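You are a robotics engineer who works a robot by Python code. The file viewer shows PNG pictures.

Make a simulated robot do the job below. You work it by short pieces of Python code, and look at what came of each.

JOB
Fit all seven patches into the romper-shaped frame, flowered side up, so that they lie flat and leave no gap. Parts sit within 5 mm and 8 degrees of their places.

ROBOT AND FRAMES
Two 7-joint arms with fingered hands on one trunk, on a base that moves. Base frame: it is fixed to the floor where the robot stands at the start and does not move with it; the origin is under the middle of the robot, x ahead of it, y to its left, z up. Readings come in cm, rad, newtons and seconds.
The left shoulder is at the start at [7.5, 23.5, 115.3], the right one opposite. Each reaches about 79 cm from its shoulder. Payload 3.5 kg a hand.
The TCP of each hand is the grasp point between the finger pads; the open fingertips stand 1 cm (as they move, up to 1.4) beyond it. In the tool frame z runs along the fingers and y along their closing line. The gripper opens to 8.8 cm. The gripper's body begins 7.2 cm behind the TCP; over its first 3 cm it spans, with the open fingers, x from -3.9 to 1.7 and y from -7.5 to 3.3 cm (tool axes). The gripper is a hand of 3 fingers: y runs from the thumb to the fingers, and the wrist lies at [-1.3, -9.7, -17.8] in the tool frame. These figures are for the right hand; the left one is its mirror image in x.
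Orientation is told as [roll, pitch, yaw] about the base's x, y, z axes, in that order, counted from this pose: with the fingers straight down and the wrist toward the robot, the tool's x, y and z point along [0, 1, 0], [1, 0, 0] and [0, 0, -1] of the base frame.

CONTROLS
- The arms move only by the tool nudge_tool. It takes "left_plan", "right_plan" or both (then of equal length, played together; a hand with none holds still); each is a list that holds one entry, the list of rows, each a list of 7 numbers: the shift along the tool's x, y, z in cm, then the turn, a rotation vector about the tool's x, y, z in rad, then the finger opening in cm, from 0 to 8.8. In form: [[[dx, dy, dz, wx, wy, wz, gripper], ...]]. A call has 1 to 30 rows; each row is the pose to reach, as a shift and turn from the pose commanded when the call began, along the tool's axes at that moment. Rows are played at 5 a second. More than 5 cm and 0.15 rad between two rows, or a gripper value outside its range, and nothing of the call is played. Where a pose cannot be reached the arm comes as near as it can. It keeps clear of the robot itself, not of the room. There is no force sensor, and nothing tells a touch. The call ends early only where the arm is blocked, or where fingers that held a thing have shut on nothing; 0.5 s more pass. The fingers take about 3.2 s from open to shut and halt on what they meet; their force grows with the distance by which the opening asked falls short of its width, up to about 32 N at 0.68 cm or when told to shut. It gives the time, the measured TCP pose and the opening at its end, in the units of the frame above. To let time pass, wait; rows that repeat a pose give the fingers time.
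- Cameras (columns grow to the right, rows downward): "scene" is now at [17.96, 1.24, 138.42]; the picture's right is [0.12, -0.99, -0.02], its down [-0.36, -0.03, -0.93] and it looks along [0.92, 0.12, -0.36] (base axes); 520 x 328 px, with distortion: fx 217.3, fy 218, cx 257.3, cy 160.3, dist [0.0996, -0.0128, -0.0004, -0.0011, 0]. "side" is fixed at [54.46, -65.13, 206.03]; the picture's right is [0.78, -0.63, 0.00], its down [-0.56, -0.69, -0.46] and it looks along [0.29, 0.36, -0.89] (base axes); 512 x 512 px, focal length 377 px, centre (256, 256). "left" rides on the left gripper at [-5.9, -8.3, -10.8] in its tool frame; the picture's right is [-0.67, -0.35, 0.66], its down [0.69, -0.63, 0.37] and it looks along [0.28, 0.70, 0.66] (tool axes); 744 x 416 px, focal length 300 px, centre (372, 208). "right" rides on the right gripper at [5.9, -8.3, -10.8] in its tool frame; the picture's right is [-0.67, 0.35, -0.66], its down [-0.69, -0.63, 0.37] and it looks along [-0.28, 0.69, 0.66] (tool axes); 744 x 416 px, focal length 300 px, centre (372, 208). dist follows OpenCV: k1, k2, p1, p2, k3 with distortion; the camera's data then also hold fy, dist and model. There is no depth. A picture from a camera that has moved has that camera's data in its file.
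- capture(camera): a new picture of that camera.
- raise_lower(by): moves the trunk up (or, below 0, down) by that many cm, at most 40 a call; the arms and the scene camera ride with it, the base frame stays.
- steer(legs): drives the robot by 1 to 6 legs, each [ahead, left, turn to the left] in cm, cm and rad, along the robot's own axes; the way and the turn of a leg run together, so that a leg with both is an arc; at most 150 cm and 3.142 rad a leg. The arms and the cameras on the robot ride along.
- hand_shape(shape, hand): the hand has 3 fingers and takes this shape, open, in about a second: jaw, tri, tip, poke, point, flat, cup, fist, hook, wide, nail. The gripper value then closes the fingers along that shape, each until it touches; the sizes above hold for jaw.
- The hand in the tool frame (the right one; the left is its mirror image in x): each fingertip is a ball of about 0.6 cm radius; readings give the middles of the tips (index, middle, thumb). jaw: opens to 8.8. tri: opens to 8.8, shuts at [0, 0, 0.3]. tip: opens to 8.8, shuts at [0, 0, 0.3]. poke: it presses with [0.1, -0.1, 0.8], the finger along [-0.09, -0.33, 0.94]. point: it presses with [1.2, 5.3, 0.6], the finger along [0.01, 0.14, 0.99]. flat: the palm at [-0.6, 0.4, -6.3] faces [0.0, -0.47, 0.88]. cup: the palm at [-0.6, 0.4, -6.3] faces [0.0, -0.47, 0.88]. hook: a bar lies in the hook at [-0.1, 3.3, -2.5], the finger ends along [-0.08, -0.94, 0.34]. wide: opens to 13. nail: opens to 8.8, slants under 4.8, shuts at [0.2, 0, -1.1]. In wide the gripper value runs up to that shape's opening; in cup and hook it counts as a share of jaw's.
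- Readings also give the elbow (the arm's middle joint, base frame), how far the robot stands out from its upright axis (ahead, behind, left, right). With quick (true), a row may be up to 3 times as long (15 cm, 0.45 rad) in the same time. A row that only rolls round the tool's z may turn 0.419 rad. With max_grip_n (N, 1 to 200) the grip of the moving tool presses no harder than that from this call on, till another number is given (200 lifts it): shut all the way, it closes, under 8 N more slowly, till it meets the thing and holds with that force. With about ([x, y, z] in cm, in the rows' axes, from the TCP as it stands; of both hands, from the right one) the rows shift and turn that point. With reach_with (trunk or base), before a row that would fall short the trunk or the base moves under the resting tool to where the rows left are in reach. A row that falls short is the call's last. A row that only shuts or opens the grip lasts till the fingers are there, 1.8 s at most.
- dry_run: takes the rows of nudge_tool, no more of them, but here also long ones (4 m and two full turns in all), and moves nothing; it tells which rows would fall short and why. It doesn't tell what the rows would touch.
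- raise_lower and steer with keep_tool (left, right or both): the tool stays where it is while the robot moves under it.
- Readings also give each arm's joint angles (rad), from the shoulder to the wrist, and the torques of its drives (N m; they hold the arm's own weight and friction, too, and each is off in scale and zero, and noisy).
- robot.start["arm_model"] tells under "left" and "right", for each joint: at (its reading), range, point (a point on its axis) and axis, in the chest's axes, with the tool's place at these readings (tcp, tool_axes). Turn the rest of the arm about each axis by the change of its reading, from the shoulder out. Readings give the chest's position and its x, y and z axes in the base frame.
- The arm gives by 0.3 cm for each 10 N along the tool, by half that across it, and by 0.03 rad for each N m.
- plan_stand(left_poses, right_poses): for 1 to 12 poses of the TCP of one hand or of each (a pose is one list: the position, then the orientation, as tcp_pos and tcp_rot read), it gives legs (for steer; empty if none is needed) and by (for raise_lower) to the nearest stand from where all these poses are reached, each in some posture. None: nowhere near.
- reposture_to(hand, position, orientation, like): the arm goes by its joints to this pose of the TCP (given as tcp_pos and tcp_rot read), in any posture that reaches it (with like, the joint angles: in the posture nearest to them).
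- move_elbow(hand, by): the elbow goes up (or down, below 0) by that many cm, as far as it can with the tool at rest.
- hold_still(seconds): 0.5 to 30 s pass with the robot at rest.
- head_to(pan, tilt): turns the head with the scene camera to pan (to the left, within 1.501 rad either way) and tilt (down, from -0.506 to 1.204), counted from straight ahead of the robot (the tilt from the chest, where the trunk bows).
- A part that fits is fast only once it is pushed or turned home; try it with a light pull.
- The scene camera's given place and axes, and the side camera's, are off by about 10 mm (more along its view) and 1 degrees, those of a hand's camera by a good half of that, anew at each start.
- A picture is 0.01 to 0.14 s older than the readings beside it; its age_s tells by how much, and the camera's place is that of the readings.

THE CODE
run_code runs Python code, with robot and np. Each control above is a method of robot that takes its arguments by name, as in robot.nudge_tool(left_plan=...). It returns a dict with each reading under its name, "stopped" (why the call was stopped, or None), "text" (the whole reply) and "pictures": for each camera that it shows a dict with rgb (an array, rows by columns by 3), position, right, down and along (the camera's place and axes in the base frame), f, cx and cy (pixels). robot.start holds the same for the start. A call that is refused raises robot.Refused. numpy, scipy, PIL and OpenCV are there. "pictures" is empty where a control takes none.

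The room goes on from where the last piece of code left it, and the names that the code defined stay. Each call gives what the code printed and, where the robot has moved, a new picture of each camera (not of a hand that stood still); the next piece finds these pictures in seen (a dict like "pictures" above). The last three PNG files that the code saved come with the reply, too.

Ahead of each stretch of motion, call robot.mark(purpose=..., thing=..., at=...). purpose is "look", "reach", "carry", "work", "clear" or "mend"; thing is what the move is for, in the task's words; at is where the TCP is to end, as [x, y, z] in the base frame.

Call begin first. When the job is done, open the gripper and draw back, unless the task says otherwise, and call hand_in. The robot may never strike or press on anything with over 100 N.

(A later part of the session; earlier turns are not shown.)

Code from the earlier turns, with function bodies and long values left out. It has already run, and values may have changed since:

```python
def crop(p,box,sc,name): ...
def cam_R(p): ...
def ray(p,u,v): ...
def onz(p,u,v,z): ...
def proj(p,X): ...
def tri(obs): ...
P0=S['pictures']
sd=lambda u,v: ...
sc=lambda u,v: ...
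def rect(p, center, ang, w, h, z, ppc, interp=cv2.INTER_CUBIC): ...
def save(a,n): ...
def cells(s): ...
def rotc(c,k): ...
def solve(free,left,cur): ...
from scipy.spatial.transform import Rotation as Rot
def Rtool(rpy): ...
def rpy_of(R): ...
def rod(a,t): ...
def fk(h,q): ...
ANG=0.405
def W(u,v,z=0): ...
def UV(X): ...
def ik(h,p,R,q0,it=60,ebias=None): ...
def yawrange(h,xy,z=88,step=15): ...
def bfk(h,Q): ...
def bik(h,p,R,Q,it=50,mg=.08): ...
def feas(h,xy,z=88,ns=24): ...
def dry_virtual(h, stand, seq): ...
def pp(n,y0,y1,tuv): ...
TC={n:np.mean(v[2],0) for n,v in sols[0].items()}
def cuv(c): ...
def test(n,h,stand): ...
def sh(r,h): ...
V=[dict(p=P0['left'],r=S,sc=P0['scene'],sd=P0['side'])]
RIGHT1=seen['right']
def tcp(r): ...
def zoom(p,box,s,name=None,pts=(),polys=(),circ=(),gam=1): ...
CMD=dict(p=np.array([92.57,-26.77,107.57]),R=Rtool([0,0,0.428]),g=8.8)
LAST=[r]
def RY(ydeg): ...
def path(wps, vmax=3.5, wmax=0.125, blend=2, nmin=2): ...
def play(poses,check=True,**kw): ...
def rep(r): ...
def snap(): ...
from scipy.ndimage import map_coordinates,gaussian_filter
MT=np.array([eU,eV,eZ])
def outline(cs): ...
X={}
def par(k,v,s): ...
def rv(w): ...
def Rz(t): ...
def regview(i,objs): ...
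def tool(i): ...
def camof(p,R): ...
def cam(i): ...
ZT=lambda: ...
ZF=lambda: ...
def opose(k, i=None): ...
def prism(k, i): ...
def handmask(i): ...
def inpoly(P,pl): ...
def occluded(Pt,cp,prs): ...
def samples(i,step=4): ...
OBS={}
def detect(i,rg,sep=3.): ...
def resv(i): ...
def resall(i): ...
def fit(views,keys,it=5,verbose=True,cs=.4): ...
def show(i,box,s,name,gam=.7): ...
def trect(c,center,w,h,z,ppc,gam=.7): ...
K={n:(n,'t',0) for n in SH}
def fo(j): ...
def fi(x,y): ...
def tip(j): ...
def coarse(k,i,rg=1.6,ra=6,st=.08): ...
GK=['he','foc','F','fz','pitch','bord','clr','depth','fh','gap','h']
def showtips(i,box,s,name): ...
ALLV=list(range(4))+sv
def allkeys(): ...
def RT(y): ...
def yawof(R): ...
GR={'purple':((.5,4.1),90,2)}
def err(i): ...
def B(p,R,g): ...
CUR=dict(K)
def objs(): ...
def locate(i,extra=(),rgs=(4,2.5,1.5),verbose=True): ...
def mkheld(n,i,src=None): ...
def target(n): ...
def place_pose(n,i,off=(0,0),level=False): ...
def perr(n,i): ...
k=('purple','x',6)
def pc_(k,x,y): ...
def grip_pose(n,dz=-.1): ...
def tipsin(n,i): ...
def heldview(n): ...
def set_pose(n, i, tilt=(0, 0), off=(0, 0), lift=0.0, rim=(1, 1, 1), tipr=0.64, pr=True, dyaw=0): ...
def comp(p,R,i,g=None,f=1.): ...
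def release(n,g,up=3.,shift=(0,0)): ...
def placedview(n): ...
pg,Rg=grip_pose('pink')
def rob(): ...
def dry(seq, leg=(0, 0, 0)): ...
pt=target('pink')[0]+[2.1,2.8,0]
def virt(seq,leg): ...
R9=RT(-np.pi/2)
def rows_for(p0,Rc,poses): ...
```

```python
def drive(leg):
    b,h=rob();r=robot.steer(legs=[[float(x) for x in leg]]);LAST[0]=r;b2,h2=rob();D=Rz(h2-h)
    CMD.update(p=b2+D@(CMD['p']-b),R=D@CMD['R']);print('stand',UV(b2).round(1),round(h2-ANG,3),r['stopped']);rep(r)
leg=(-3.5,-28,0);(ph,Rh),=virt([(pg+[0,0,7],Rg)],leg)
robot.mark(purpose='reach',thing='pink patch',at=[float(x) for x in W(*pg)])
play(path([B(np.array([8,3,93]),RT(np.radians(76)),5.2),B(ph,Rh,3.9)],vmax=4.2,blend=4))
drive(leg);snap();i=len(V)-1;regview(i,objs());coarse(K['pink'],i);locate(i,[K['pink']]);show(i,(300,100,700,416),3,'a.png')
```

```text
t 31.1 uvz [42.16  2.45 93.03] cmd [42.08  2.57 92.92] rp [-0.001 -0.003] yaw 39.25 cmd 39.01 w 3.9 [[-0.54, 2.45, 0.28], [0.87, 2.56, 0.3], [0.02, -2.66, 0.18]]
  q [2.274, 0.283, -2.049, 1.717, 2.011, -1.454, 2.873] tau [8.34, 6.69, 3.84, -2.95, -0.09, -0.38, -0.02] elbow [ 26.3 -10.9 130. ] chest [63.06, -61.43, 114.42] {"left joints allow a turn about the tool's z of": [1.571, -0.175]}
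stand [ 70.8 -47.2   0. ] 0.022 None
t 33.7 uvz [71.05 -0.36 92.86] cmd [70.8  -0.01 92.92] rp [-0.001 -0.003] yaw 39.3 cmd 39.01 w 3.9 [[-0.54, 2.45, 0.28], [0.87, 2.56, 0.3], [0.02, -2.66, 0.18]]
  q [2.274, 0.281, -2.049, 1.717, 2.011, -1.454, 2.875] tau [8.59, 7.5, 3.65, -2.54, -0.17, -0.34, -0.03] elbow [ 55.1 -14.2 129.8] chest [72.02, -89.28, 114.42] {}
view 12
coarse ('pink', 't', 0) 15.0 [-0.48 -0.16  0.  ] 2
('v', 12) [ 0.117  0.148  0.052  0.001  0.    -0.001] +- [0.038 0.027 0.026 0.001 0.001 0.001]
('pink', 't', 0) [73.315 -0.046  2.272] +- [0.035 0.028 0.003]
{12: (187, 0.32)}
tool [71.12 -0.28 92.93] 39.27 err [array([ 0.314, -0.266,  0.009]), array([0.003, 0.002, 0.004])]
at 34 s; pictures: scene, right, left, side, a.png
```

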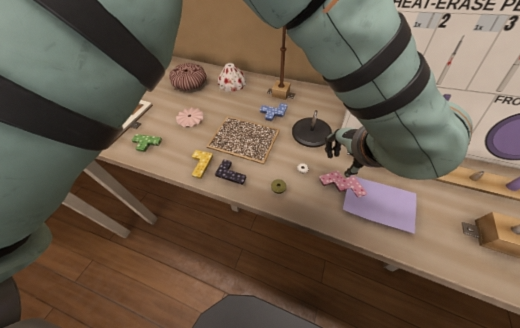

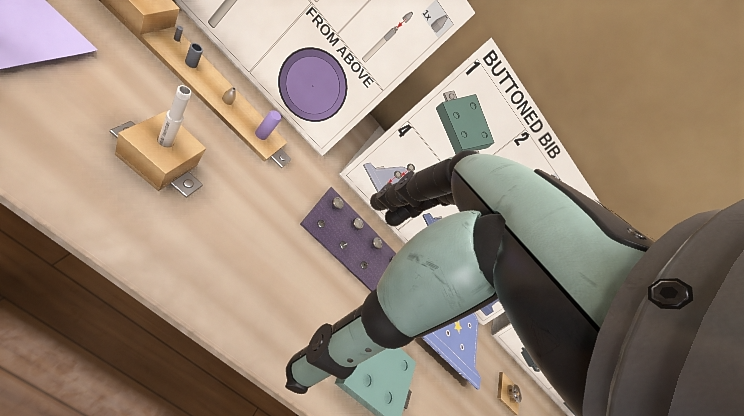

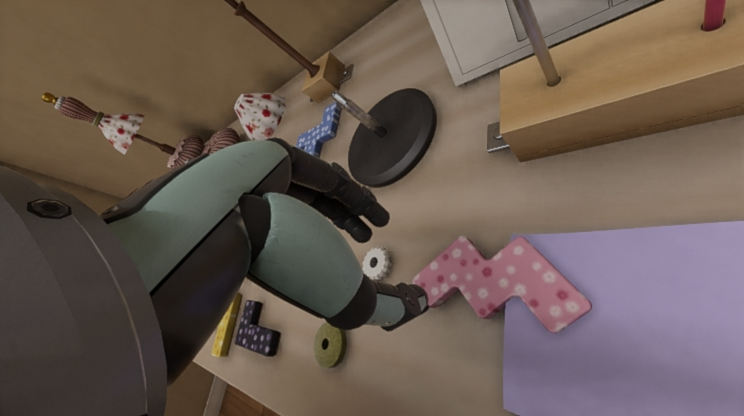

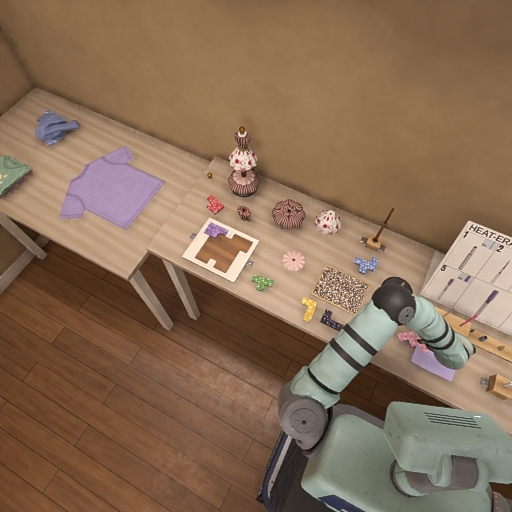

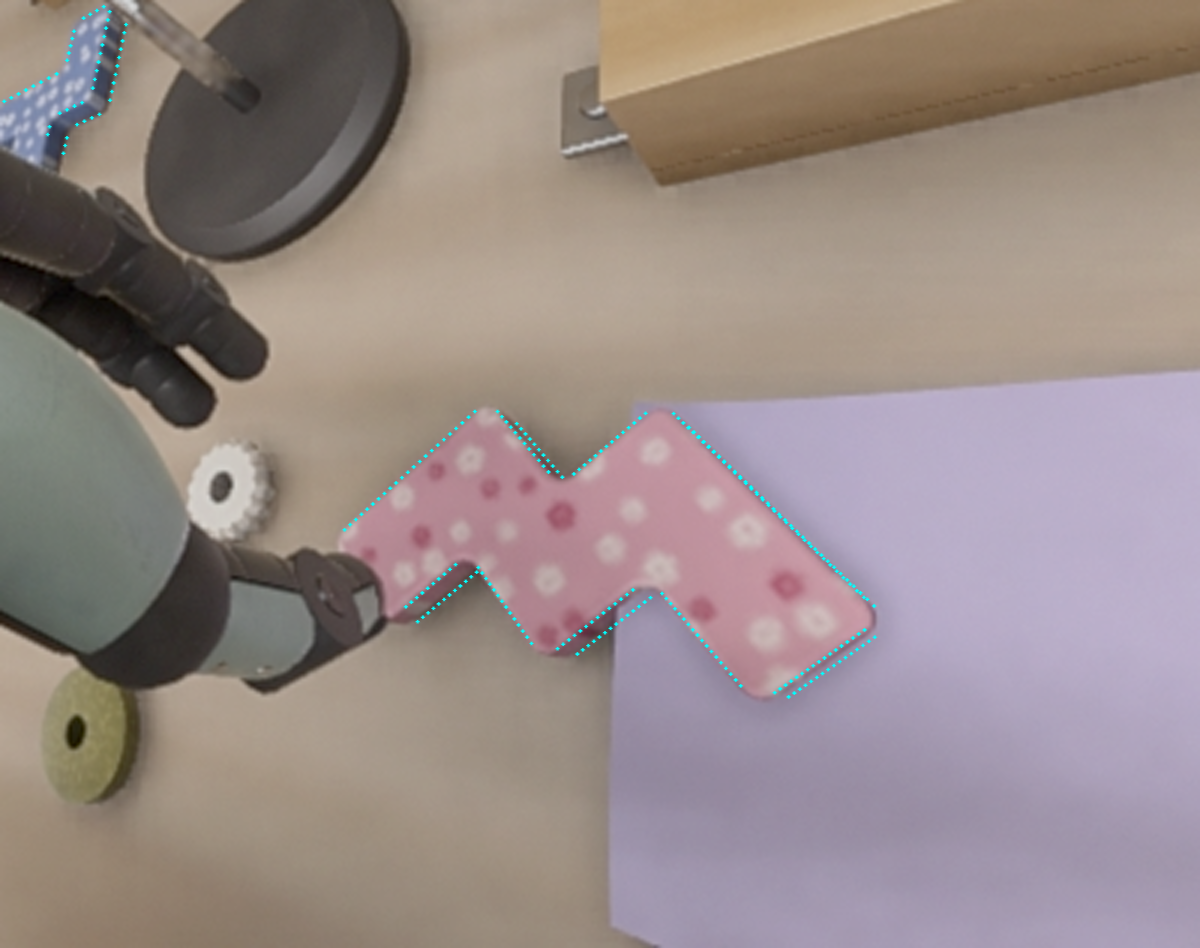

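```python
V[12]['xm']=[[(505,302),(523,299),(552,336),(594,308),(600,316),(555,345),(500,330)]]
for rg in (2,1.5):
    detect(12,rg);fit(ALLV,[('v',12),K['pink'],K['blue'],K['navy'],K['yellow'],('sc',0)],it=3,verbose=rg==1.5)
show(12,(400,220,610,350),7,'a.png');zoom(V[12]['sc'],(300,150,430,245),10,'b.png',gam=.7)
print(grip_pose('pink')[0],err(12))
```

```text
('v', 12) [ 0.153  0.12   0.087  0.     0.    -0.001] +- [0.038 0.032 0.026 0.001 0.001 0.001]
('pink', 't', 0) [73.34  -0.075  2.27 ] +- [0.035 0.032 0.003]
('blue', 't', 0) [50.096 18.661  0.015] +- [0.017 0.018 0.006]
('navy', 't', 0) [46.947 -6.521  3.14 ] +- [0.036 0.028 0.007]
('yellow', 't', 0) [38.745 -6.051 -1.493] +- [0.015 0.01  0.006]
('sc', 0) [-0.938  0.654 -2.187 -0.003 -0.002  0.007] +- [0.068 0.077 0.063 0.002 0.001 0.001]
{0: (154, 0.16), 1: (258, 0.16), 2: (466, 0.08), 3: (575, 0.11), ('s', 3): (347, 0.15), 4: (612, 0.09), 5: (488, 0.07), 6: (374, 0.09), 7: (470, 0.13), 8: (468, 0.11), 9: (441, 0.09), 10: (395, 0.1), 11: (342, 0.09), 12: (173, 0.23)}
[69.87772862 -0.32064538 85.9174584 ] (array([ 0.34987493, -0.29374125,  0.04448839]), array([0.002469  , 0.00271533, 0.00408187]))
at 34 s; pictures: a.png, b.png
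```

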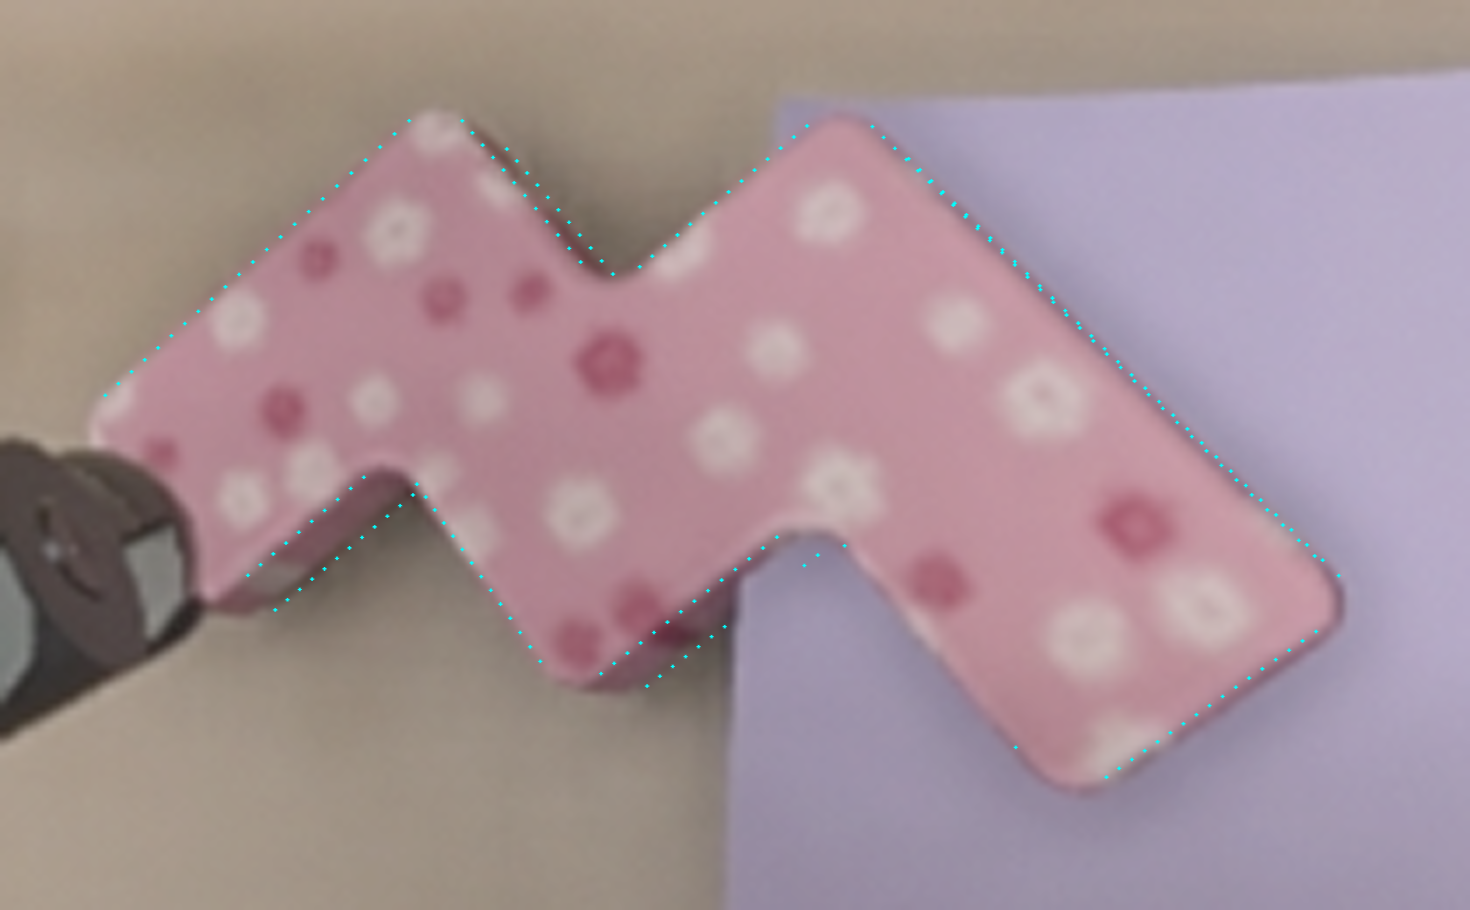

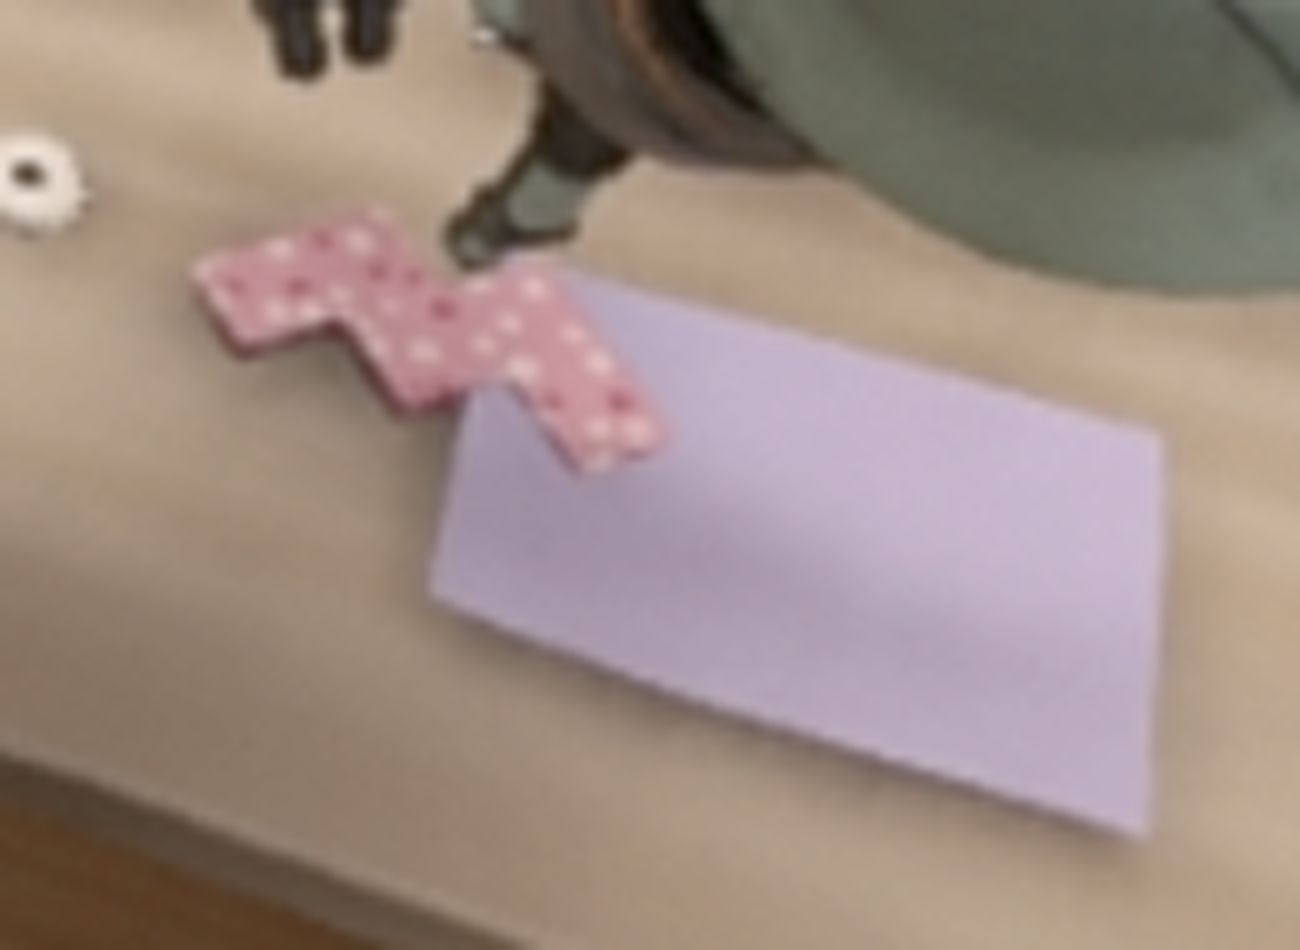

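```python
def grip_pose(n,dz=-.03):
    c,y,w=GR[n];p,R=opose(CUR[n]);Rt=RT(X[CUR[n]][-1]+np.radians(y))
    return p+R@np.r_[(np.array(c)-TC[n])*2.6,dz]-Rt[:,1]*.03,Rt
def descend(n,i,f=1.,extra=.08):
    p,R=grip_pose(n);robot.mark(purpose='reach',thing=n+' patch',at=[float(x) for x in W(*p)])
    play(path([comp(p+[0,0,2.5],R,i,f=f),comp(p+[0,0,extra],R,i,f=f)],vmax=1.8,blend=1));snap();i=len(V)-1;regview(i,objs());return i
i=descend('pink',12);V[i]['skip']=[K['blue'],K['navy'],K['yellow']];V[i]['xm']=[]
locate(i);print('want',grip_pose('pink')[0].round(2));tipsin('pink',i);show(i,(330,130,690,380),4,'a.png')
```

```text
t 35.3 uvz [69.66 -0.3  86.13] cmd [69.52 -0.02 86.02] rp [-0.002 -0.002] yaw 40.28 cmd 39.82 w 3.9 [[-0.54, 2.45, 0.28], [0.87, 2.56, 0.3], [0.02, -2.66, 0.18]]
  q [2.138, 0.206, -2.133, 1.674, 1.868, -1.381, 2.96] tau [8.42, 6.09, 3.05, -2.33, -0.06, -0.12, -0.09] elbow [ 55.6 -12.4 125.2] chest [71.88, -89.36, 114.51] {"left joints allow a turn about the tool's z of": [4.363, -0.175]}
view 13
('v', 13) [ 0.027  0.079 -0.006  0.    -0.     0.001] +- [0.008 0.007 0.015 0.001 0.001 0.001]
{13: (100, 0.26)}
tool [69.69 -0.23 86.01] 40.37 err [array([ 0.165, -0.209, -0.017]), array([0.004, 0.003, 0.01 ])]
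want [69.87 -0.31 85.99]
tips in piece frame [[2.61, -0.44, -0.29], [2.71, 0.97, -0.31], [-2.51, 0.09, -0.19]]
at 35 s; pictures: scene, left, side, a.png
```

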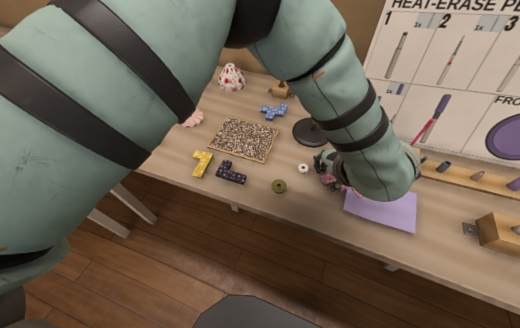

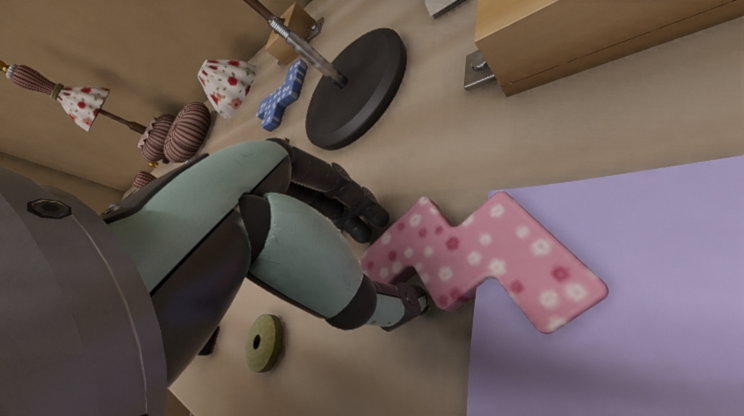

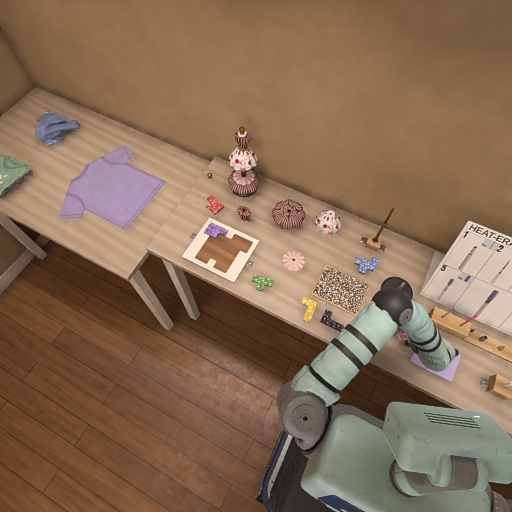

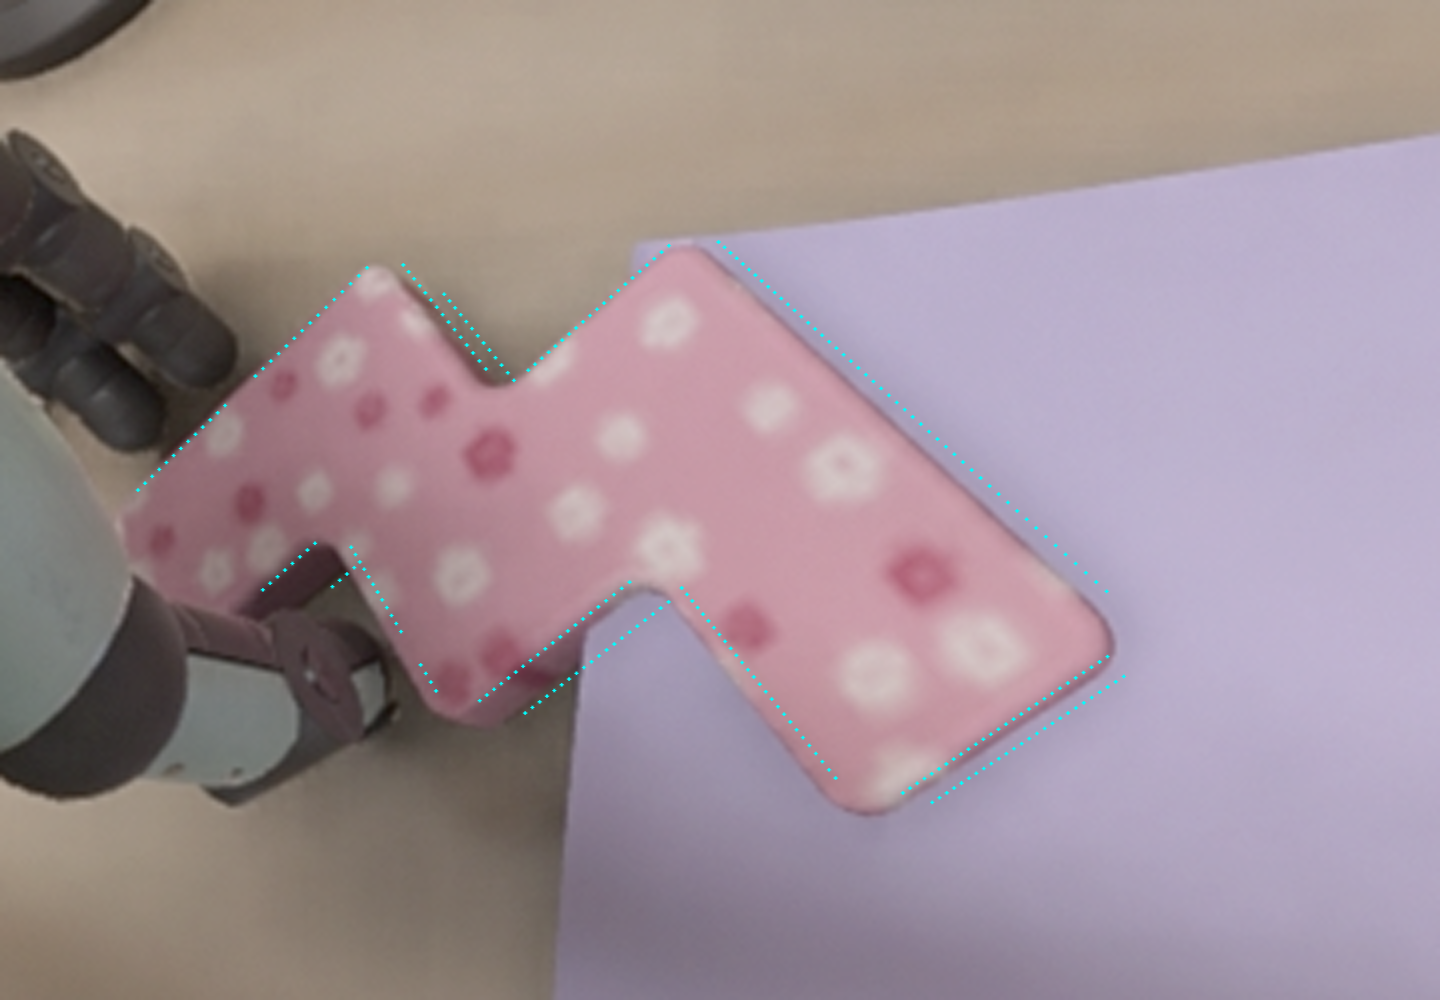

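```python
def coarse_view(i,rg=.5,st=.05):
    c=cam(i);sk=V[i].get('skip',[]);sm=[s for s in samples(i,5) if s[0] not in sk and s[0][1]!='h']
    prs={k:np.array(prism(k,i)) for k in V[i]['objs']}
    Pt=np.array([prs[s[0]][s[2],s[1]]*(1-s[3])+prs[s[0]][s[2],(s[1]+1)%prs[s[0]].shape[1]]*s[3] for s in sm]);T=np.array([s[5] for s in sm]);N=np.c_[-T[:,1],T[:,0]]
    im=np.asarray(c['rgb'],float);gx=gaussian_filter(im,(1,1,0),order=(0,1,0));gy=gaussian_filter(im,(1,1,0),order=(1,0,0))
    g=np.arange(-rg,rg+.01,st);D=np.stack(np.meshgrid(g,g,[-.1,-.05,0,.05,.1]),-1).reshape(-1,1,3)
    uv=proj(c,Pt-D).round().astype(int);x=uv[...,0].clip(0,743);y=uv[...,1].clip(0,415)
    s=np.minimum(np.linalg.norm(gx[y,x]*N[:,0:1]+gy[y,x]*N[:,1:2],axis=-1),25).mean(1);X[('v',i)][:3]+=D[s.argmax(),0]
X[('v',13)][:]=0;coarse_view(13);locate(13,rgs=(2.5,2,1.5));print('want',grip_pose('pink')[0].round(2));tipsin('pink',13);show(13,(330,130,690,380),4,'a.png')
```

```text
('v', 13) [ 0.137  0.183 -0.026  0.    -0.    -0.   ] +- [0.006 0.006 0.014 0.001 0.001 0.001]
{13: (156, 0.48)}
tool [69.8  -0.12 85.99] 40.34 err [array([ 0.275, -0.106, -0.036]), array([0.004, 0.003, 0.009])]
want [69.87 -0.31 85.99]
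tips in piece frame [[2.62, -0.59, -0.31], [2.72, 0.82, -0.33], [-2.5, -0.06, -0.21]]
at 35 s; pictures: a.png
```

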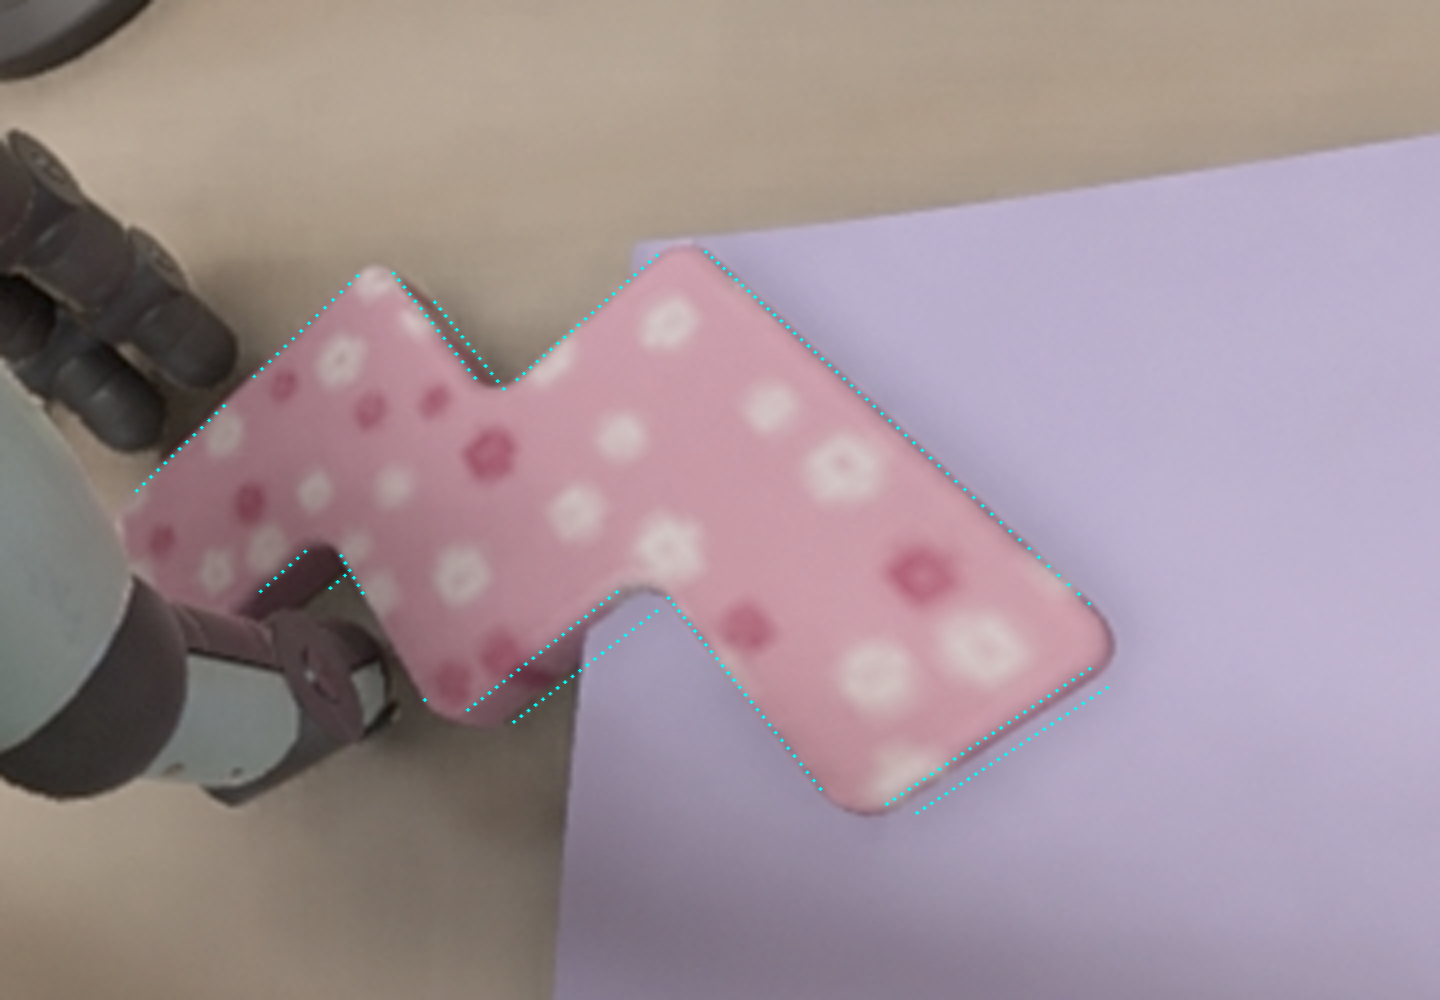

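```python
def close(n,i,dz=-.07):
    p,R=grip_pose(n,dz);a,b,_=comp(p,R,i)
    play([(a,b,CMD['g']-.7),(a,b,0),(a,b,0)],max_grip_n=6);snap()
par('bev',[.1,.05],[.1,.1]);GK.append('bev')
def edgepts(k,pr,j,lv,t,cp):
    a=pr[lv,j];b=pr[lv,(j+1)%pr.shape[1]];Pt=a*(1-t)+b*t
    if k in('in','out'):return Pt
    d=(b-a)/np.linalg.norm(b-a,axis=1)[:,None];up=pr[0,0]-pr[1,0];up=up/np.linalg.norm(up);no=np.cross(d,up);s=np.where(lv==0,1.,-1.)[:,None];r=X['bev'][lv][:,None]
    w=cp-Pt;n=np.cross(d,w);n/=np.linalg.norm(n,axis=1)[:,None];dg=no+s*up;n*=np.sign((n*dg).sum(1))[:,None]
    n=np.where((((no*w).sum(1)>0)&(lv==0))[:,None],dg/2**.5,n)
    return Pt-r*dg+r*n
def resv(i):
    c=cam(i);out=[np.zeros(0)]
    for k,o in OBS.get(i,{}).items():
        Pt=edgepts(k,np.array(prism(k,i)),o[:,0].astype(int),o[:,1].astype(int),o[:,2:3],c['position'])
        out.append(((proj(c,Pt)-o[:,3:5])*o[:,5:7]).sum(1))
    return np.concatenate(out)
fit(ALLV,allkeys(),it=5,verbose=False);print({k:X[k].round(3) for k in GK},ZT());print({i:round(float(np.median(np.abs(resv(i)))),2) for i in ALLV if len(resv(i))})
tipsin('pink',13)
close('pink',13)
i=len(V)-1;V[i]['skip']=[K['blue'],K['navy'],K['yellow']];i=heldview('pink');tipsin('pink',i);show(i,(330,130,690,380),4,'a.png')
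```

```text
{'he': array([ 0.348, -0.221, -0.493,  0.015, -0.002, -0.013]), 'foc': array([ 0.051, -0.506, -0.476]), 'F': array([ 1.115, -0.251, -0.005]), 'fz': array([86.022]), 'pitch': array([2.599]), 'bord': array([1.618]), 'clr': array([0.045]), 'depth': array([0.588]), 'fh': array([1.002]), 'gap': array([0.086]), 'h': array([0.999]), 'bev': array([-0.011,  0.038])} 85.01910603404052
{0: 0.14, 1: 0.16, 2: 0.08, 3: 0.1, ('s', 3): 0.15, 4: 0.08, 5: 0.08, 6: 0.09, 7: 0.13, 8: 0.1, 9: 0.1, 10: 0.11, 11: 0.09, 12: 0.22, 13: 0.35}
tips in piece frame [[2.62, -0.6, -0.3], [2.72, 0.81, -0.32], [-2.49, -0.07, -0.21]]
t 36.4 uvz [69.89 -0.56 86.02] cmd [69.59 -0.22 85.98] rp [-0.003 -0.002] yaw 39.82 cmd 39.52 w 2.52 [[-0.55, 1.76, 0.28], [0.87, 1.93, 0.31], [0.08, -1.59, 0.12]]
  q [2.143, 0.204, -2.133, 1.686, 1.862, -1.379, 2.965] tau [8.91, 5.72, 3.72, -1.63, 0.03, 0.0, -0.09] elbow [ 56.  -12.2 125.3] chest [71.91, -89.33, 114.5] {"left joints allow a turn about the tool's z of": [4.363, -0.175]}
view 14
('v', 14) [-0.  0.  0.  0. -0.  0.] +- [0.06  0.06  0.06  0.001 0.001 0.001]
('pink', 'h', 14) [-2.857 -2.023 -0.037 -0.011  0.027  1.566] +- [0.007 0.012 0.021 0.004 0.007 0.003]
{14: (104, 0.21)}
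tool [69.77 -0.59 85.97] 39.86 err [array([ 0.176, -0.371, -0.008]), array([0.007, 0.002, 0.006])]
pink off [74.241  4.348 -0.422] rot deg [  0.18   1.86 129.84] bottom over rim [-1.05 -1.1  -1.03 -1.06 -0.93 -0.91 -0.97 -0.95 -1.02 -0.99]
tips in piece frame [[1.69, -0.49, -0.34], [1.86, 0.93, -0.4], [-1.66, 0.13, -0.23]]
at 36 s; pictures: scene, left, side, a.png
```

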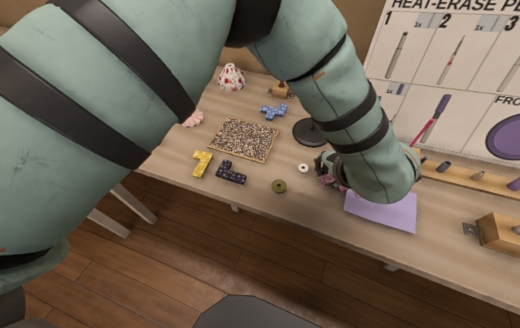

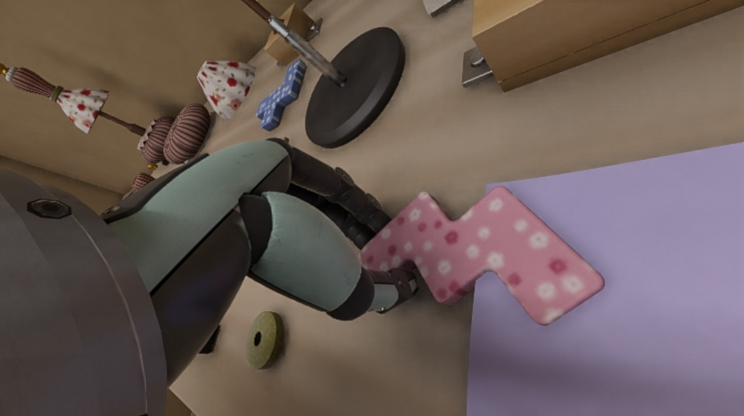

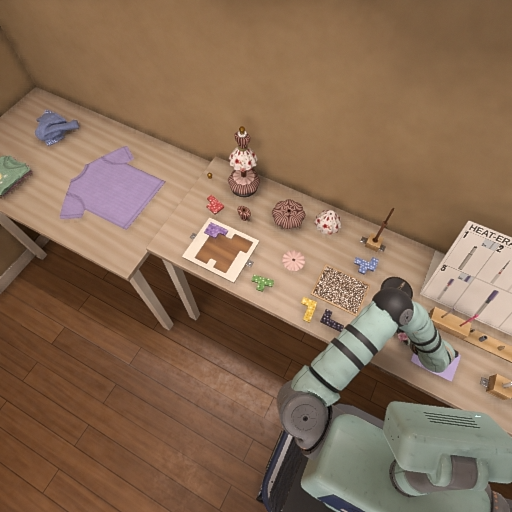

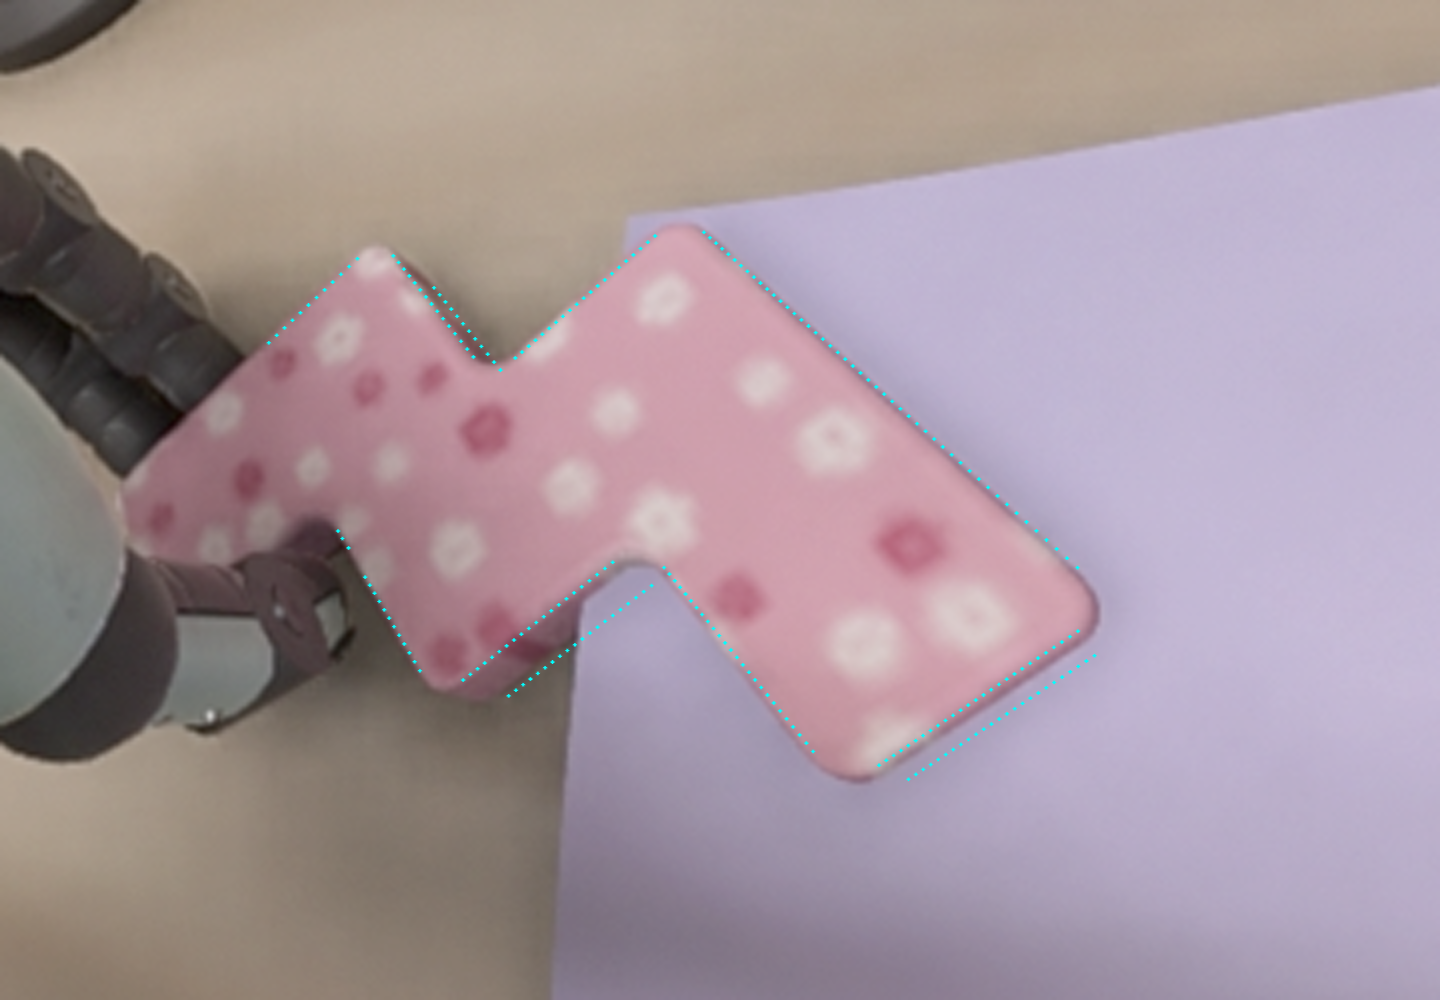

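```python
p1,R1=set_pose('pink',14,rim=(0,0,0))
robot.mark(purpose='carry',thing='pink patch',at=[float(x) for x in W(*p1)])
p0=UV(CMD['p']);Ra=MT@CMD['R']
play(path([B(p0+[-.3,0,1.6],Ra,0)],vmax=.7));snap()
i=len(V)-1;V[i]['skip']=[K['blue'],K['navy'],K['yellow']];i=heldview('pink');tipsin('pink',i);show(i,(330,130,690,380),4,'a.png')
```

```text
tip clearance [0.05 0.   0.08] bottom over floor [0.04 0.04 0.04 0.04 0.04 0.04 0.04 0.04 0.04 0.04]
t 37.7 uvz [69.52 -0.68 87.65] cmd [69.29 -0.22 87.58] rp [-0.003 -0.002] yaw 39.82 cmd 39.52 w 2.25 [[-0.51, 1.63, 0.31], [0.9, 1.73, 0.29], [-0.08, -1.69, 0.21]]
  q [2.18, 0.236, -2.121, 1.723, 1.885, -1.388, 2.957] tau [8.93, 5.98, 3.4, -2.25, -0.12, -0.4, -0.03] elbow [ 55.5 -12.7 126.7] chest [71.93, -89.34, 114.5] {"left joints allow a turn about the tool's z of": [4.189, -0.175]}
view 15
('v', 15) [ 0.  0. -0.  0. -0. -0.] +- [0.06  0.06  0.06  0.001 0.001 0.001]
('pink', 'h', 15) [-2.883 -2.048  0.125  0.002  0.072  1.575] +- [0.004 0.006 0.016 0.004 0.007 0.002]
{15: (155, 0.18)}
tool [69.52 -0.68 87.65] 39.8 err [array([ 0.236, -0.466,  0.07 ]), array([0.007, 0.003, 0.005])]
pink off [74.037  4.247  1.092] rot deg [  2.45   4.44 130.26] bottom over rim [0.25 0.28 0.46 0.47 0.83 0.82 0.63 0.62 0.44 0.43]
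tips in piece frame [[1.61, -0.47, -0.36], [1.71, 0.94, -0.45], [-1.71, -0.02, -0.29]]
at 38 s; pictures: scene, left, side, a.png
```

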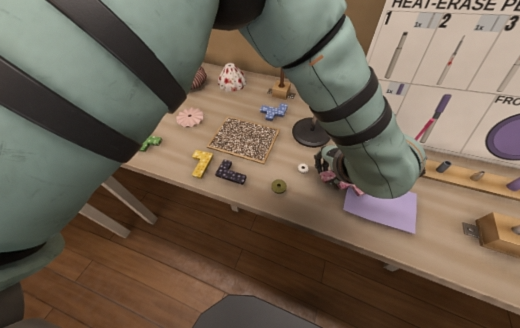

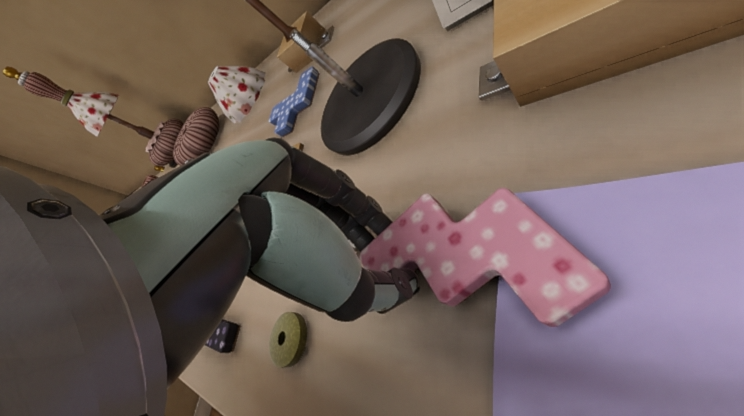

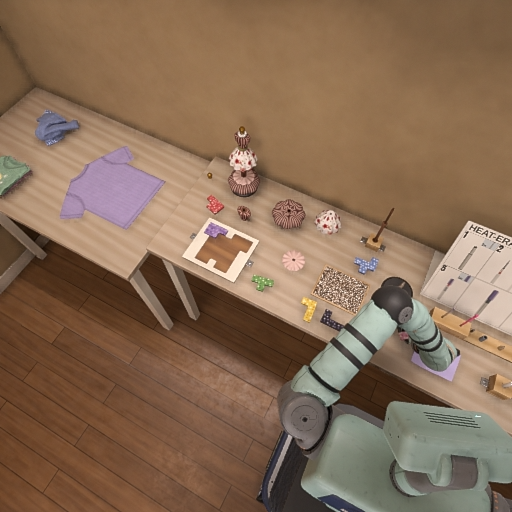

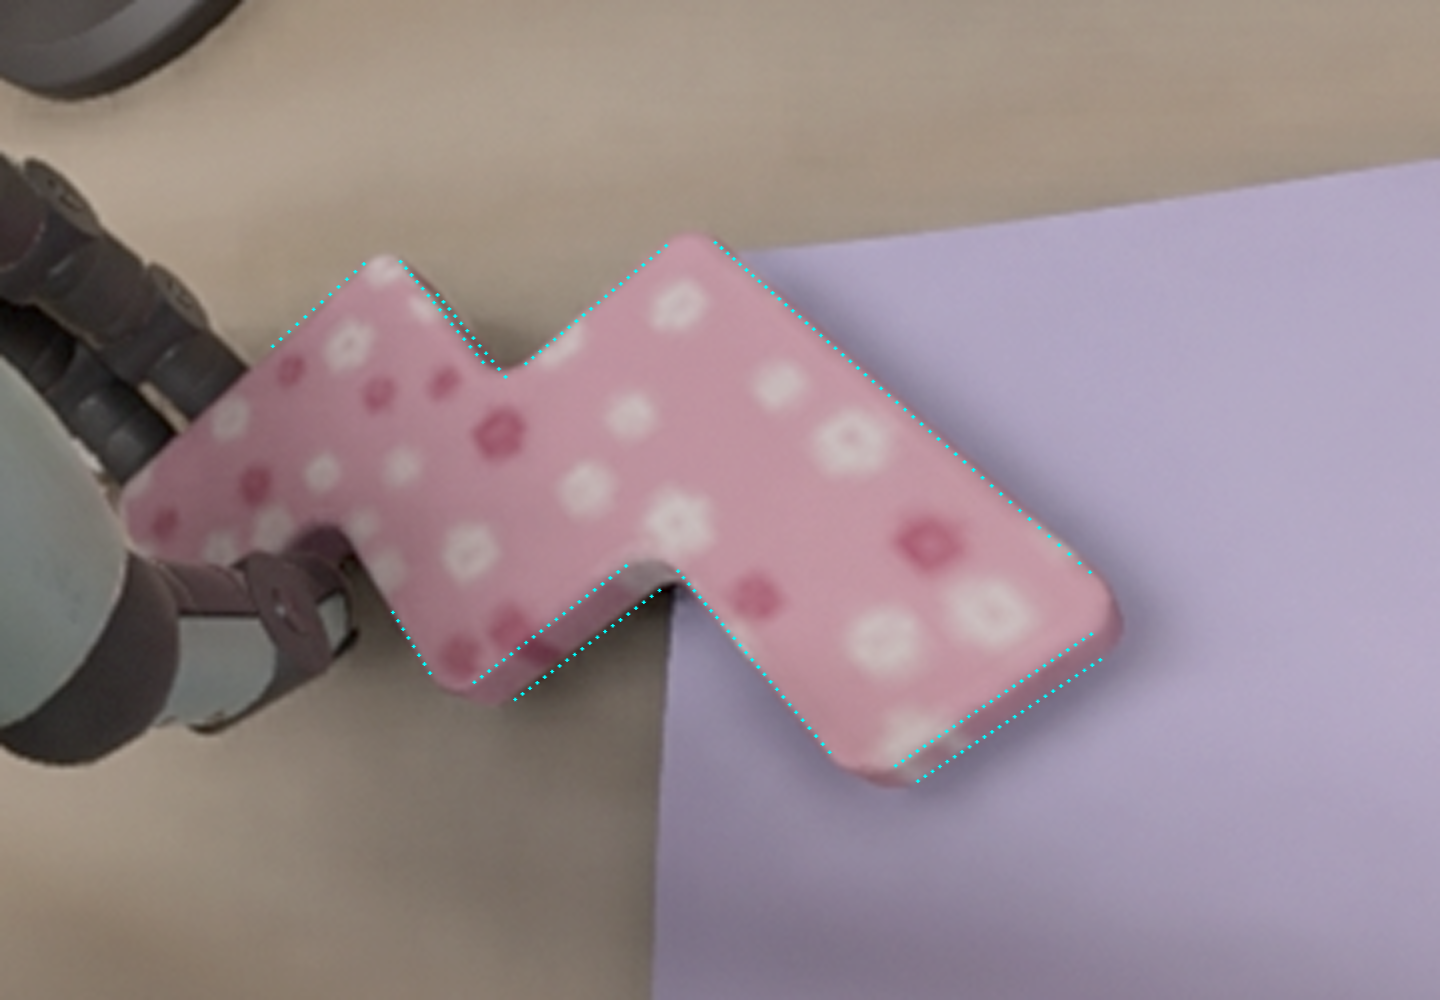

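```python
ph=np.array([p1[0]+29,p1[1]-2,89.8]);print(p1,ph)
print(dry([(p0+[-2,0,2.2],Ra),(ph,R9)]))
play(path([B(p0+[-3,0,2.2],RT(np.radians(32)),0),B(ph,R9,0)],vmax=3,blend=2));snap()
i=len(V)-1;regview(i,[]);k=mkheld('pink',i);V[i]['objs']=objs();coarse_view(i);locate(i,[k],rgs=(5,4,2.5,1.5));perr('pink',i);tipsin('pink',i);show(i,(280,0,744,416),3,'a.png')
```

```text
[ 1.03626856 -1.80338463 86.38568394] [30.03626856 -3.80338463 89.8       ]
row 2 (row 2: joint 3 at its end (1 is at the shoulder); short by 13.2 cm and 0.785 rad; a
left hand would fall short: row 13 (row 13: joint 3 at its end (1 is at the shoulder); short by 0.5 cm and 0.035 rad; another posture of the arm reaches the last pose; with reach_with the robot looks for a place from which the rows are in reach)
left fingertips at the last pose, as now bent (base frame): [[93.7, -37.7, 89.6], [95.0, -37.2, 89.6], [92.8, -34.5, 89.7]]
Traceback (most recent call last):
  File "code46", line 4, in <module>
    play(path([B(p0+[-3,0,2.2],RT(np.radians(32)),0),B(ph,R9,0)],vmax=3,blend=2));snap()
    ~~~~^^^^^^^^^^^^^^^^^^^^^^^^^^^^^^^^^^^^^^^^^^^^^^^^^^^^^^^^^^^^^^^^^^^^^^^^^
  File "code15", line 24, in play
    if 'left hand would fall short' in d: print(d['text']);raise RuntimeError('short')
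                                                           ^^^^^^^^^^^^^^^^^^^^^^^^^^^
RuntimeError: short
at 38 s; pictures: scene, side
```

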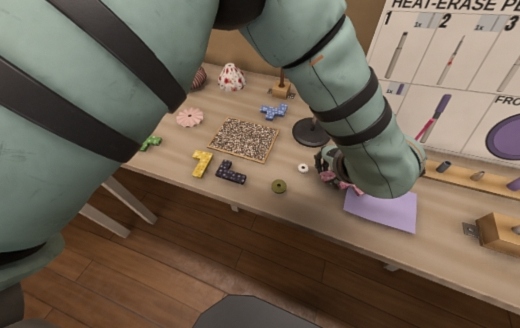

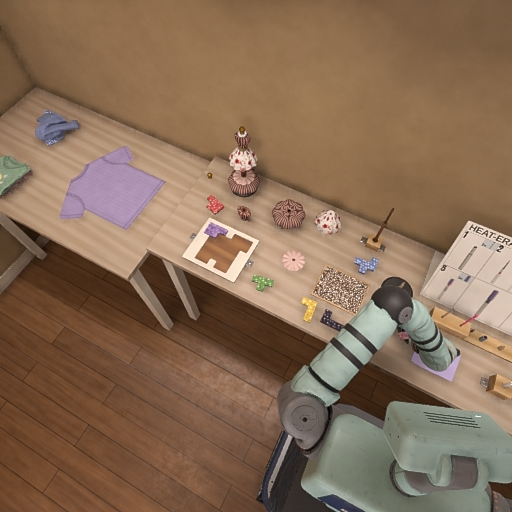

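```python
def chk(ps):
    st=max(1,int(np.ceil(len(ps)/30)));q=ps[::-1][::st][::-1]
    return sh(robot.dry_run(left_plan=[rows_for(CMD['p'],CMD['R'],q)]),'left')
for mid in [(55,-1,35),(50,-1,20),(45,-1,30),(45,-1,10),(40,-2,20),(40,-2,0),(35,-3,20),(45,3,0),(55,-1,-40),(62,-1,-40),(60,-1,-70)]:
    ps=path([B(p0+[-3,0,2.2],RT(np.radians(37)),0),B(np.array([*mid[:2],89.8]),RT(np.radians(mid[2])),0),B(ph,R9,0)],vmax=3,blend=2)
    print(mid,len(ps),chk(ps))
```

```text
(55, -1, 35) 24 ok
(50, -1, 20) 24 ok
(45, -1, 30) 27 ok
(45, -1, 10) 24 ok
(40, -2, 20) 27 ok
(40, -2, 0) 24 ok
(35, -3, 20) 29 ok
(45, 3, 0) 23 ok
(55, -1, -40) 22 row 15 (row 15: joint 3 at its end (1 is at the shoulder); short by 1.0 cm and 0.035 rad; 
(62, -1, -40) 24 ok
(60, -1, -70) 28 ok
at 38 s; pictures: scene, side
```

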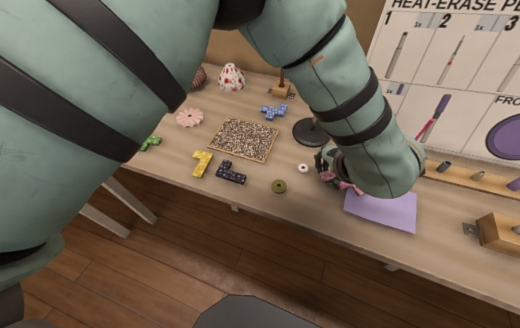

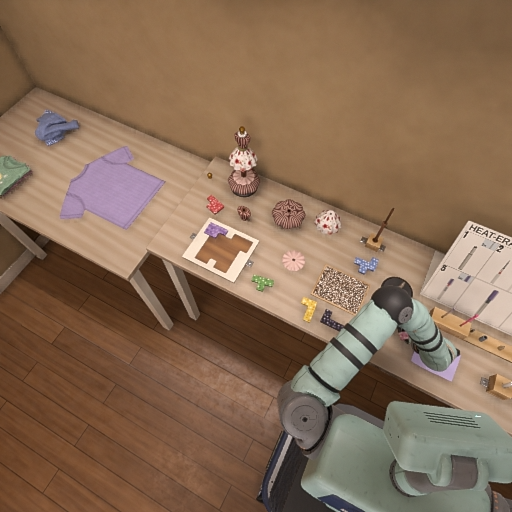

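```python
play(path([B(p0+[-3,0,2.2],RT(np.radians(37)),0),B(np.array([46,-1,89.8]),RT(np.radians(12)),0),B(ph,R9,0)],vmax=3,blend=2));snap()
def heldview(n,cv=True):
    i=len(V)-1;regview(i,[]);k=mkheld(n,i);V[i]['objs']=objs()
    if cv:coarse_view(i,.3)
    locate(i,[k],rgs=(4,3,2,1.5));perr(n,i);tipsin(n,i);return i
i=heldview('pink');show(i,(280,0,744,416),3,'a.png')
```

```text
t 43.7 uvz [30.14 -4.37 89.97] cmd [30.04 -3.8  89.8 ] rp [0.003 0.004] yaw -89.55 cmd -90.0 w 2.12 [[-0.51, 1.63, 0.31], [0.91, 1.82, 0.38], [-0.08, -1.69, 0.21]]
  q [1.314, 1.606, -1.552, 1.571, 2.857, -1.311, -1.339] tau [6.07, 6.93, 5.84, -1.11, 0.25, 0.09, -0.06] elbow [ 18.4 -29.9 119.6] chest [71.81, -88.98, 114.68] {"left joints allow a turn about the tool's z of": [0.698, -0.873]}
view 16
('v', 16) [ 0.218  0.079 -0.057 -0.    -0.001  0.   ] +- [0.006 0.008 0.013 0.001 0.001 0.001]
('pink', 'h', 16) [-2.793 -1.963  0.437  0.041  0.063  1.566] +- [0.006 0.007 0.017 0.005 0.008 0.002]
{16: (303, 0.23)}
tool [30.33 -4.35 89.87] -89.56 err [array([ 0.29 , -0.543,  0.072]), array([0.003, 0.003, 0.008])]
pink off [29.371 -2.494  3.001] rot deg [ 3.75 -2.16  0.43] bottom over rim [2.04 2.23 2.4  2.49 2.82 2.73 2.56 2.46 2.29 2.2 ]
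tips in piece frame [[1.5, -0.51, -0.16], [1.68, 0.91, -0.33], [-1.82, -0.09, 0.04]]
at 44 s; pictures: scene, left, side, a.png
```

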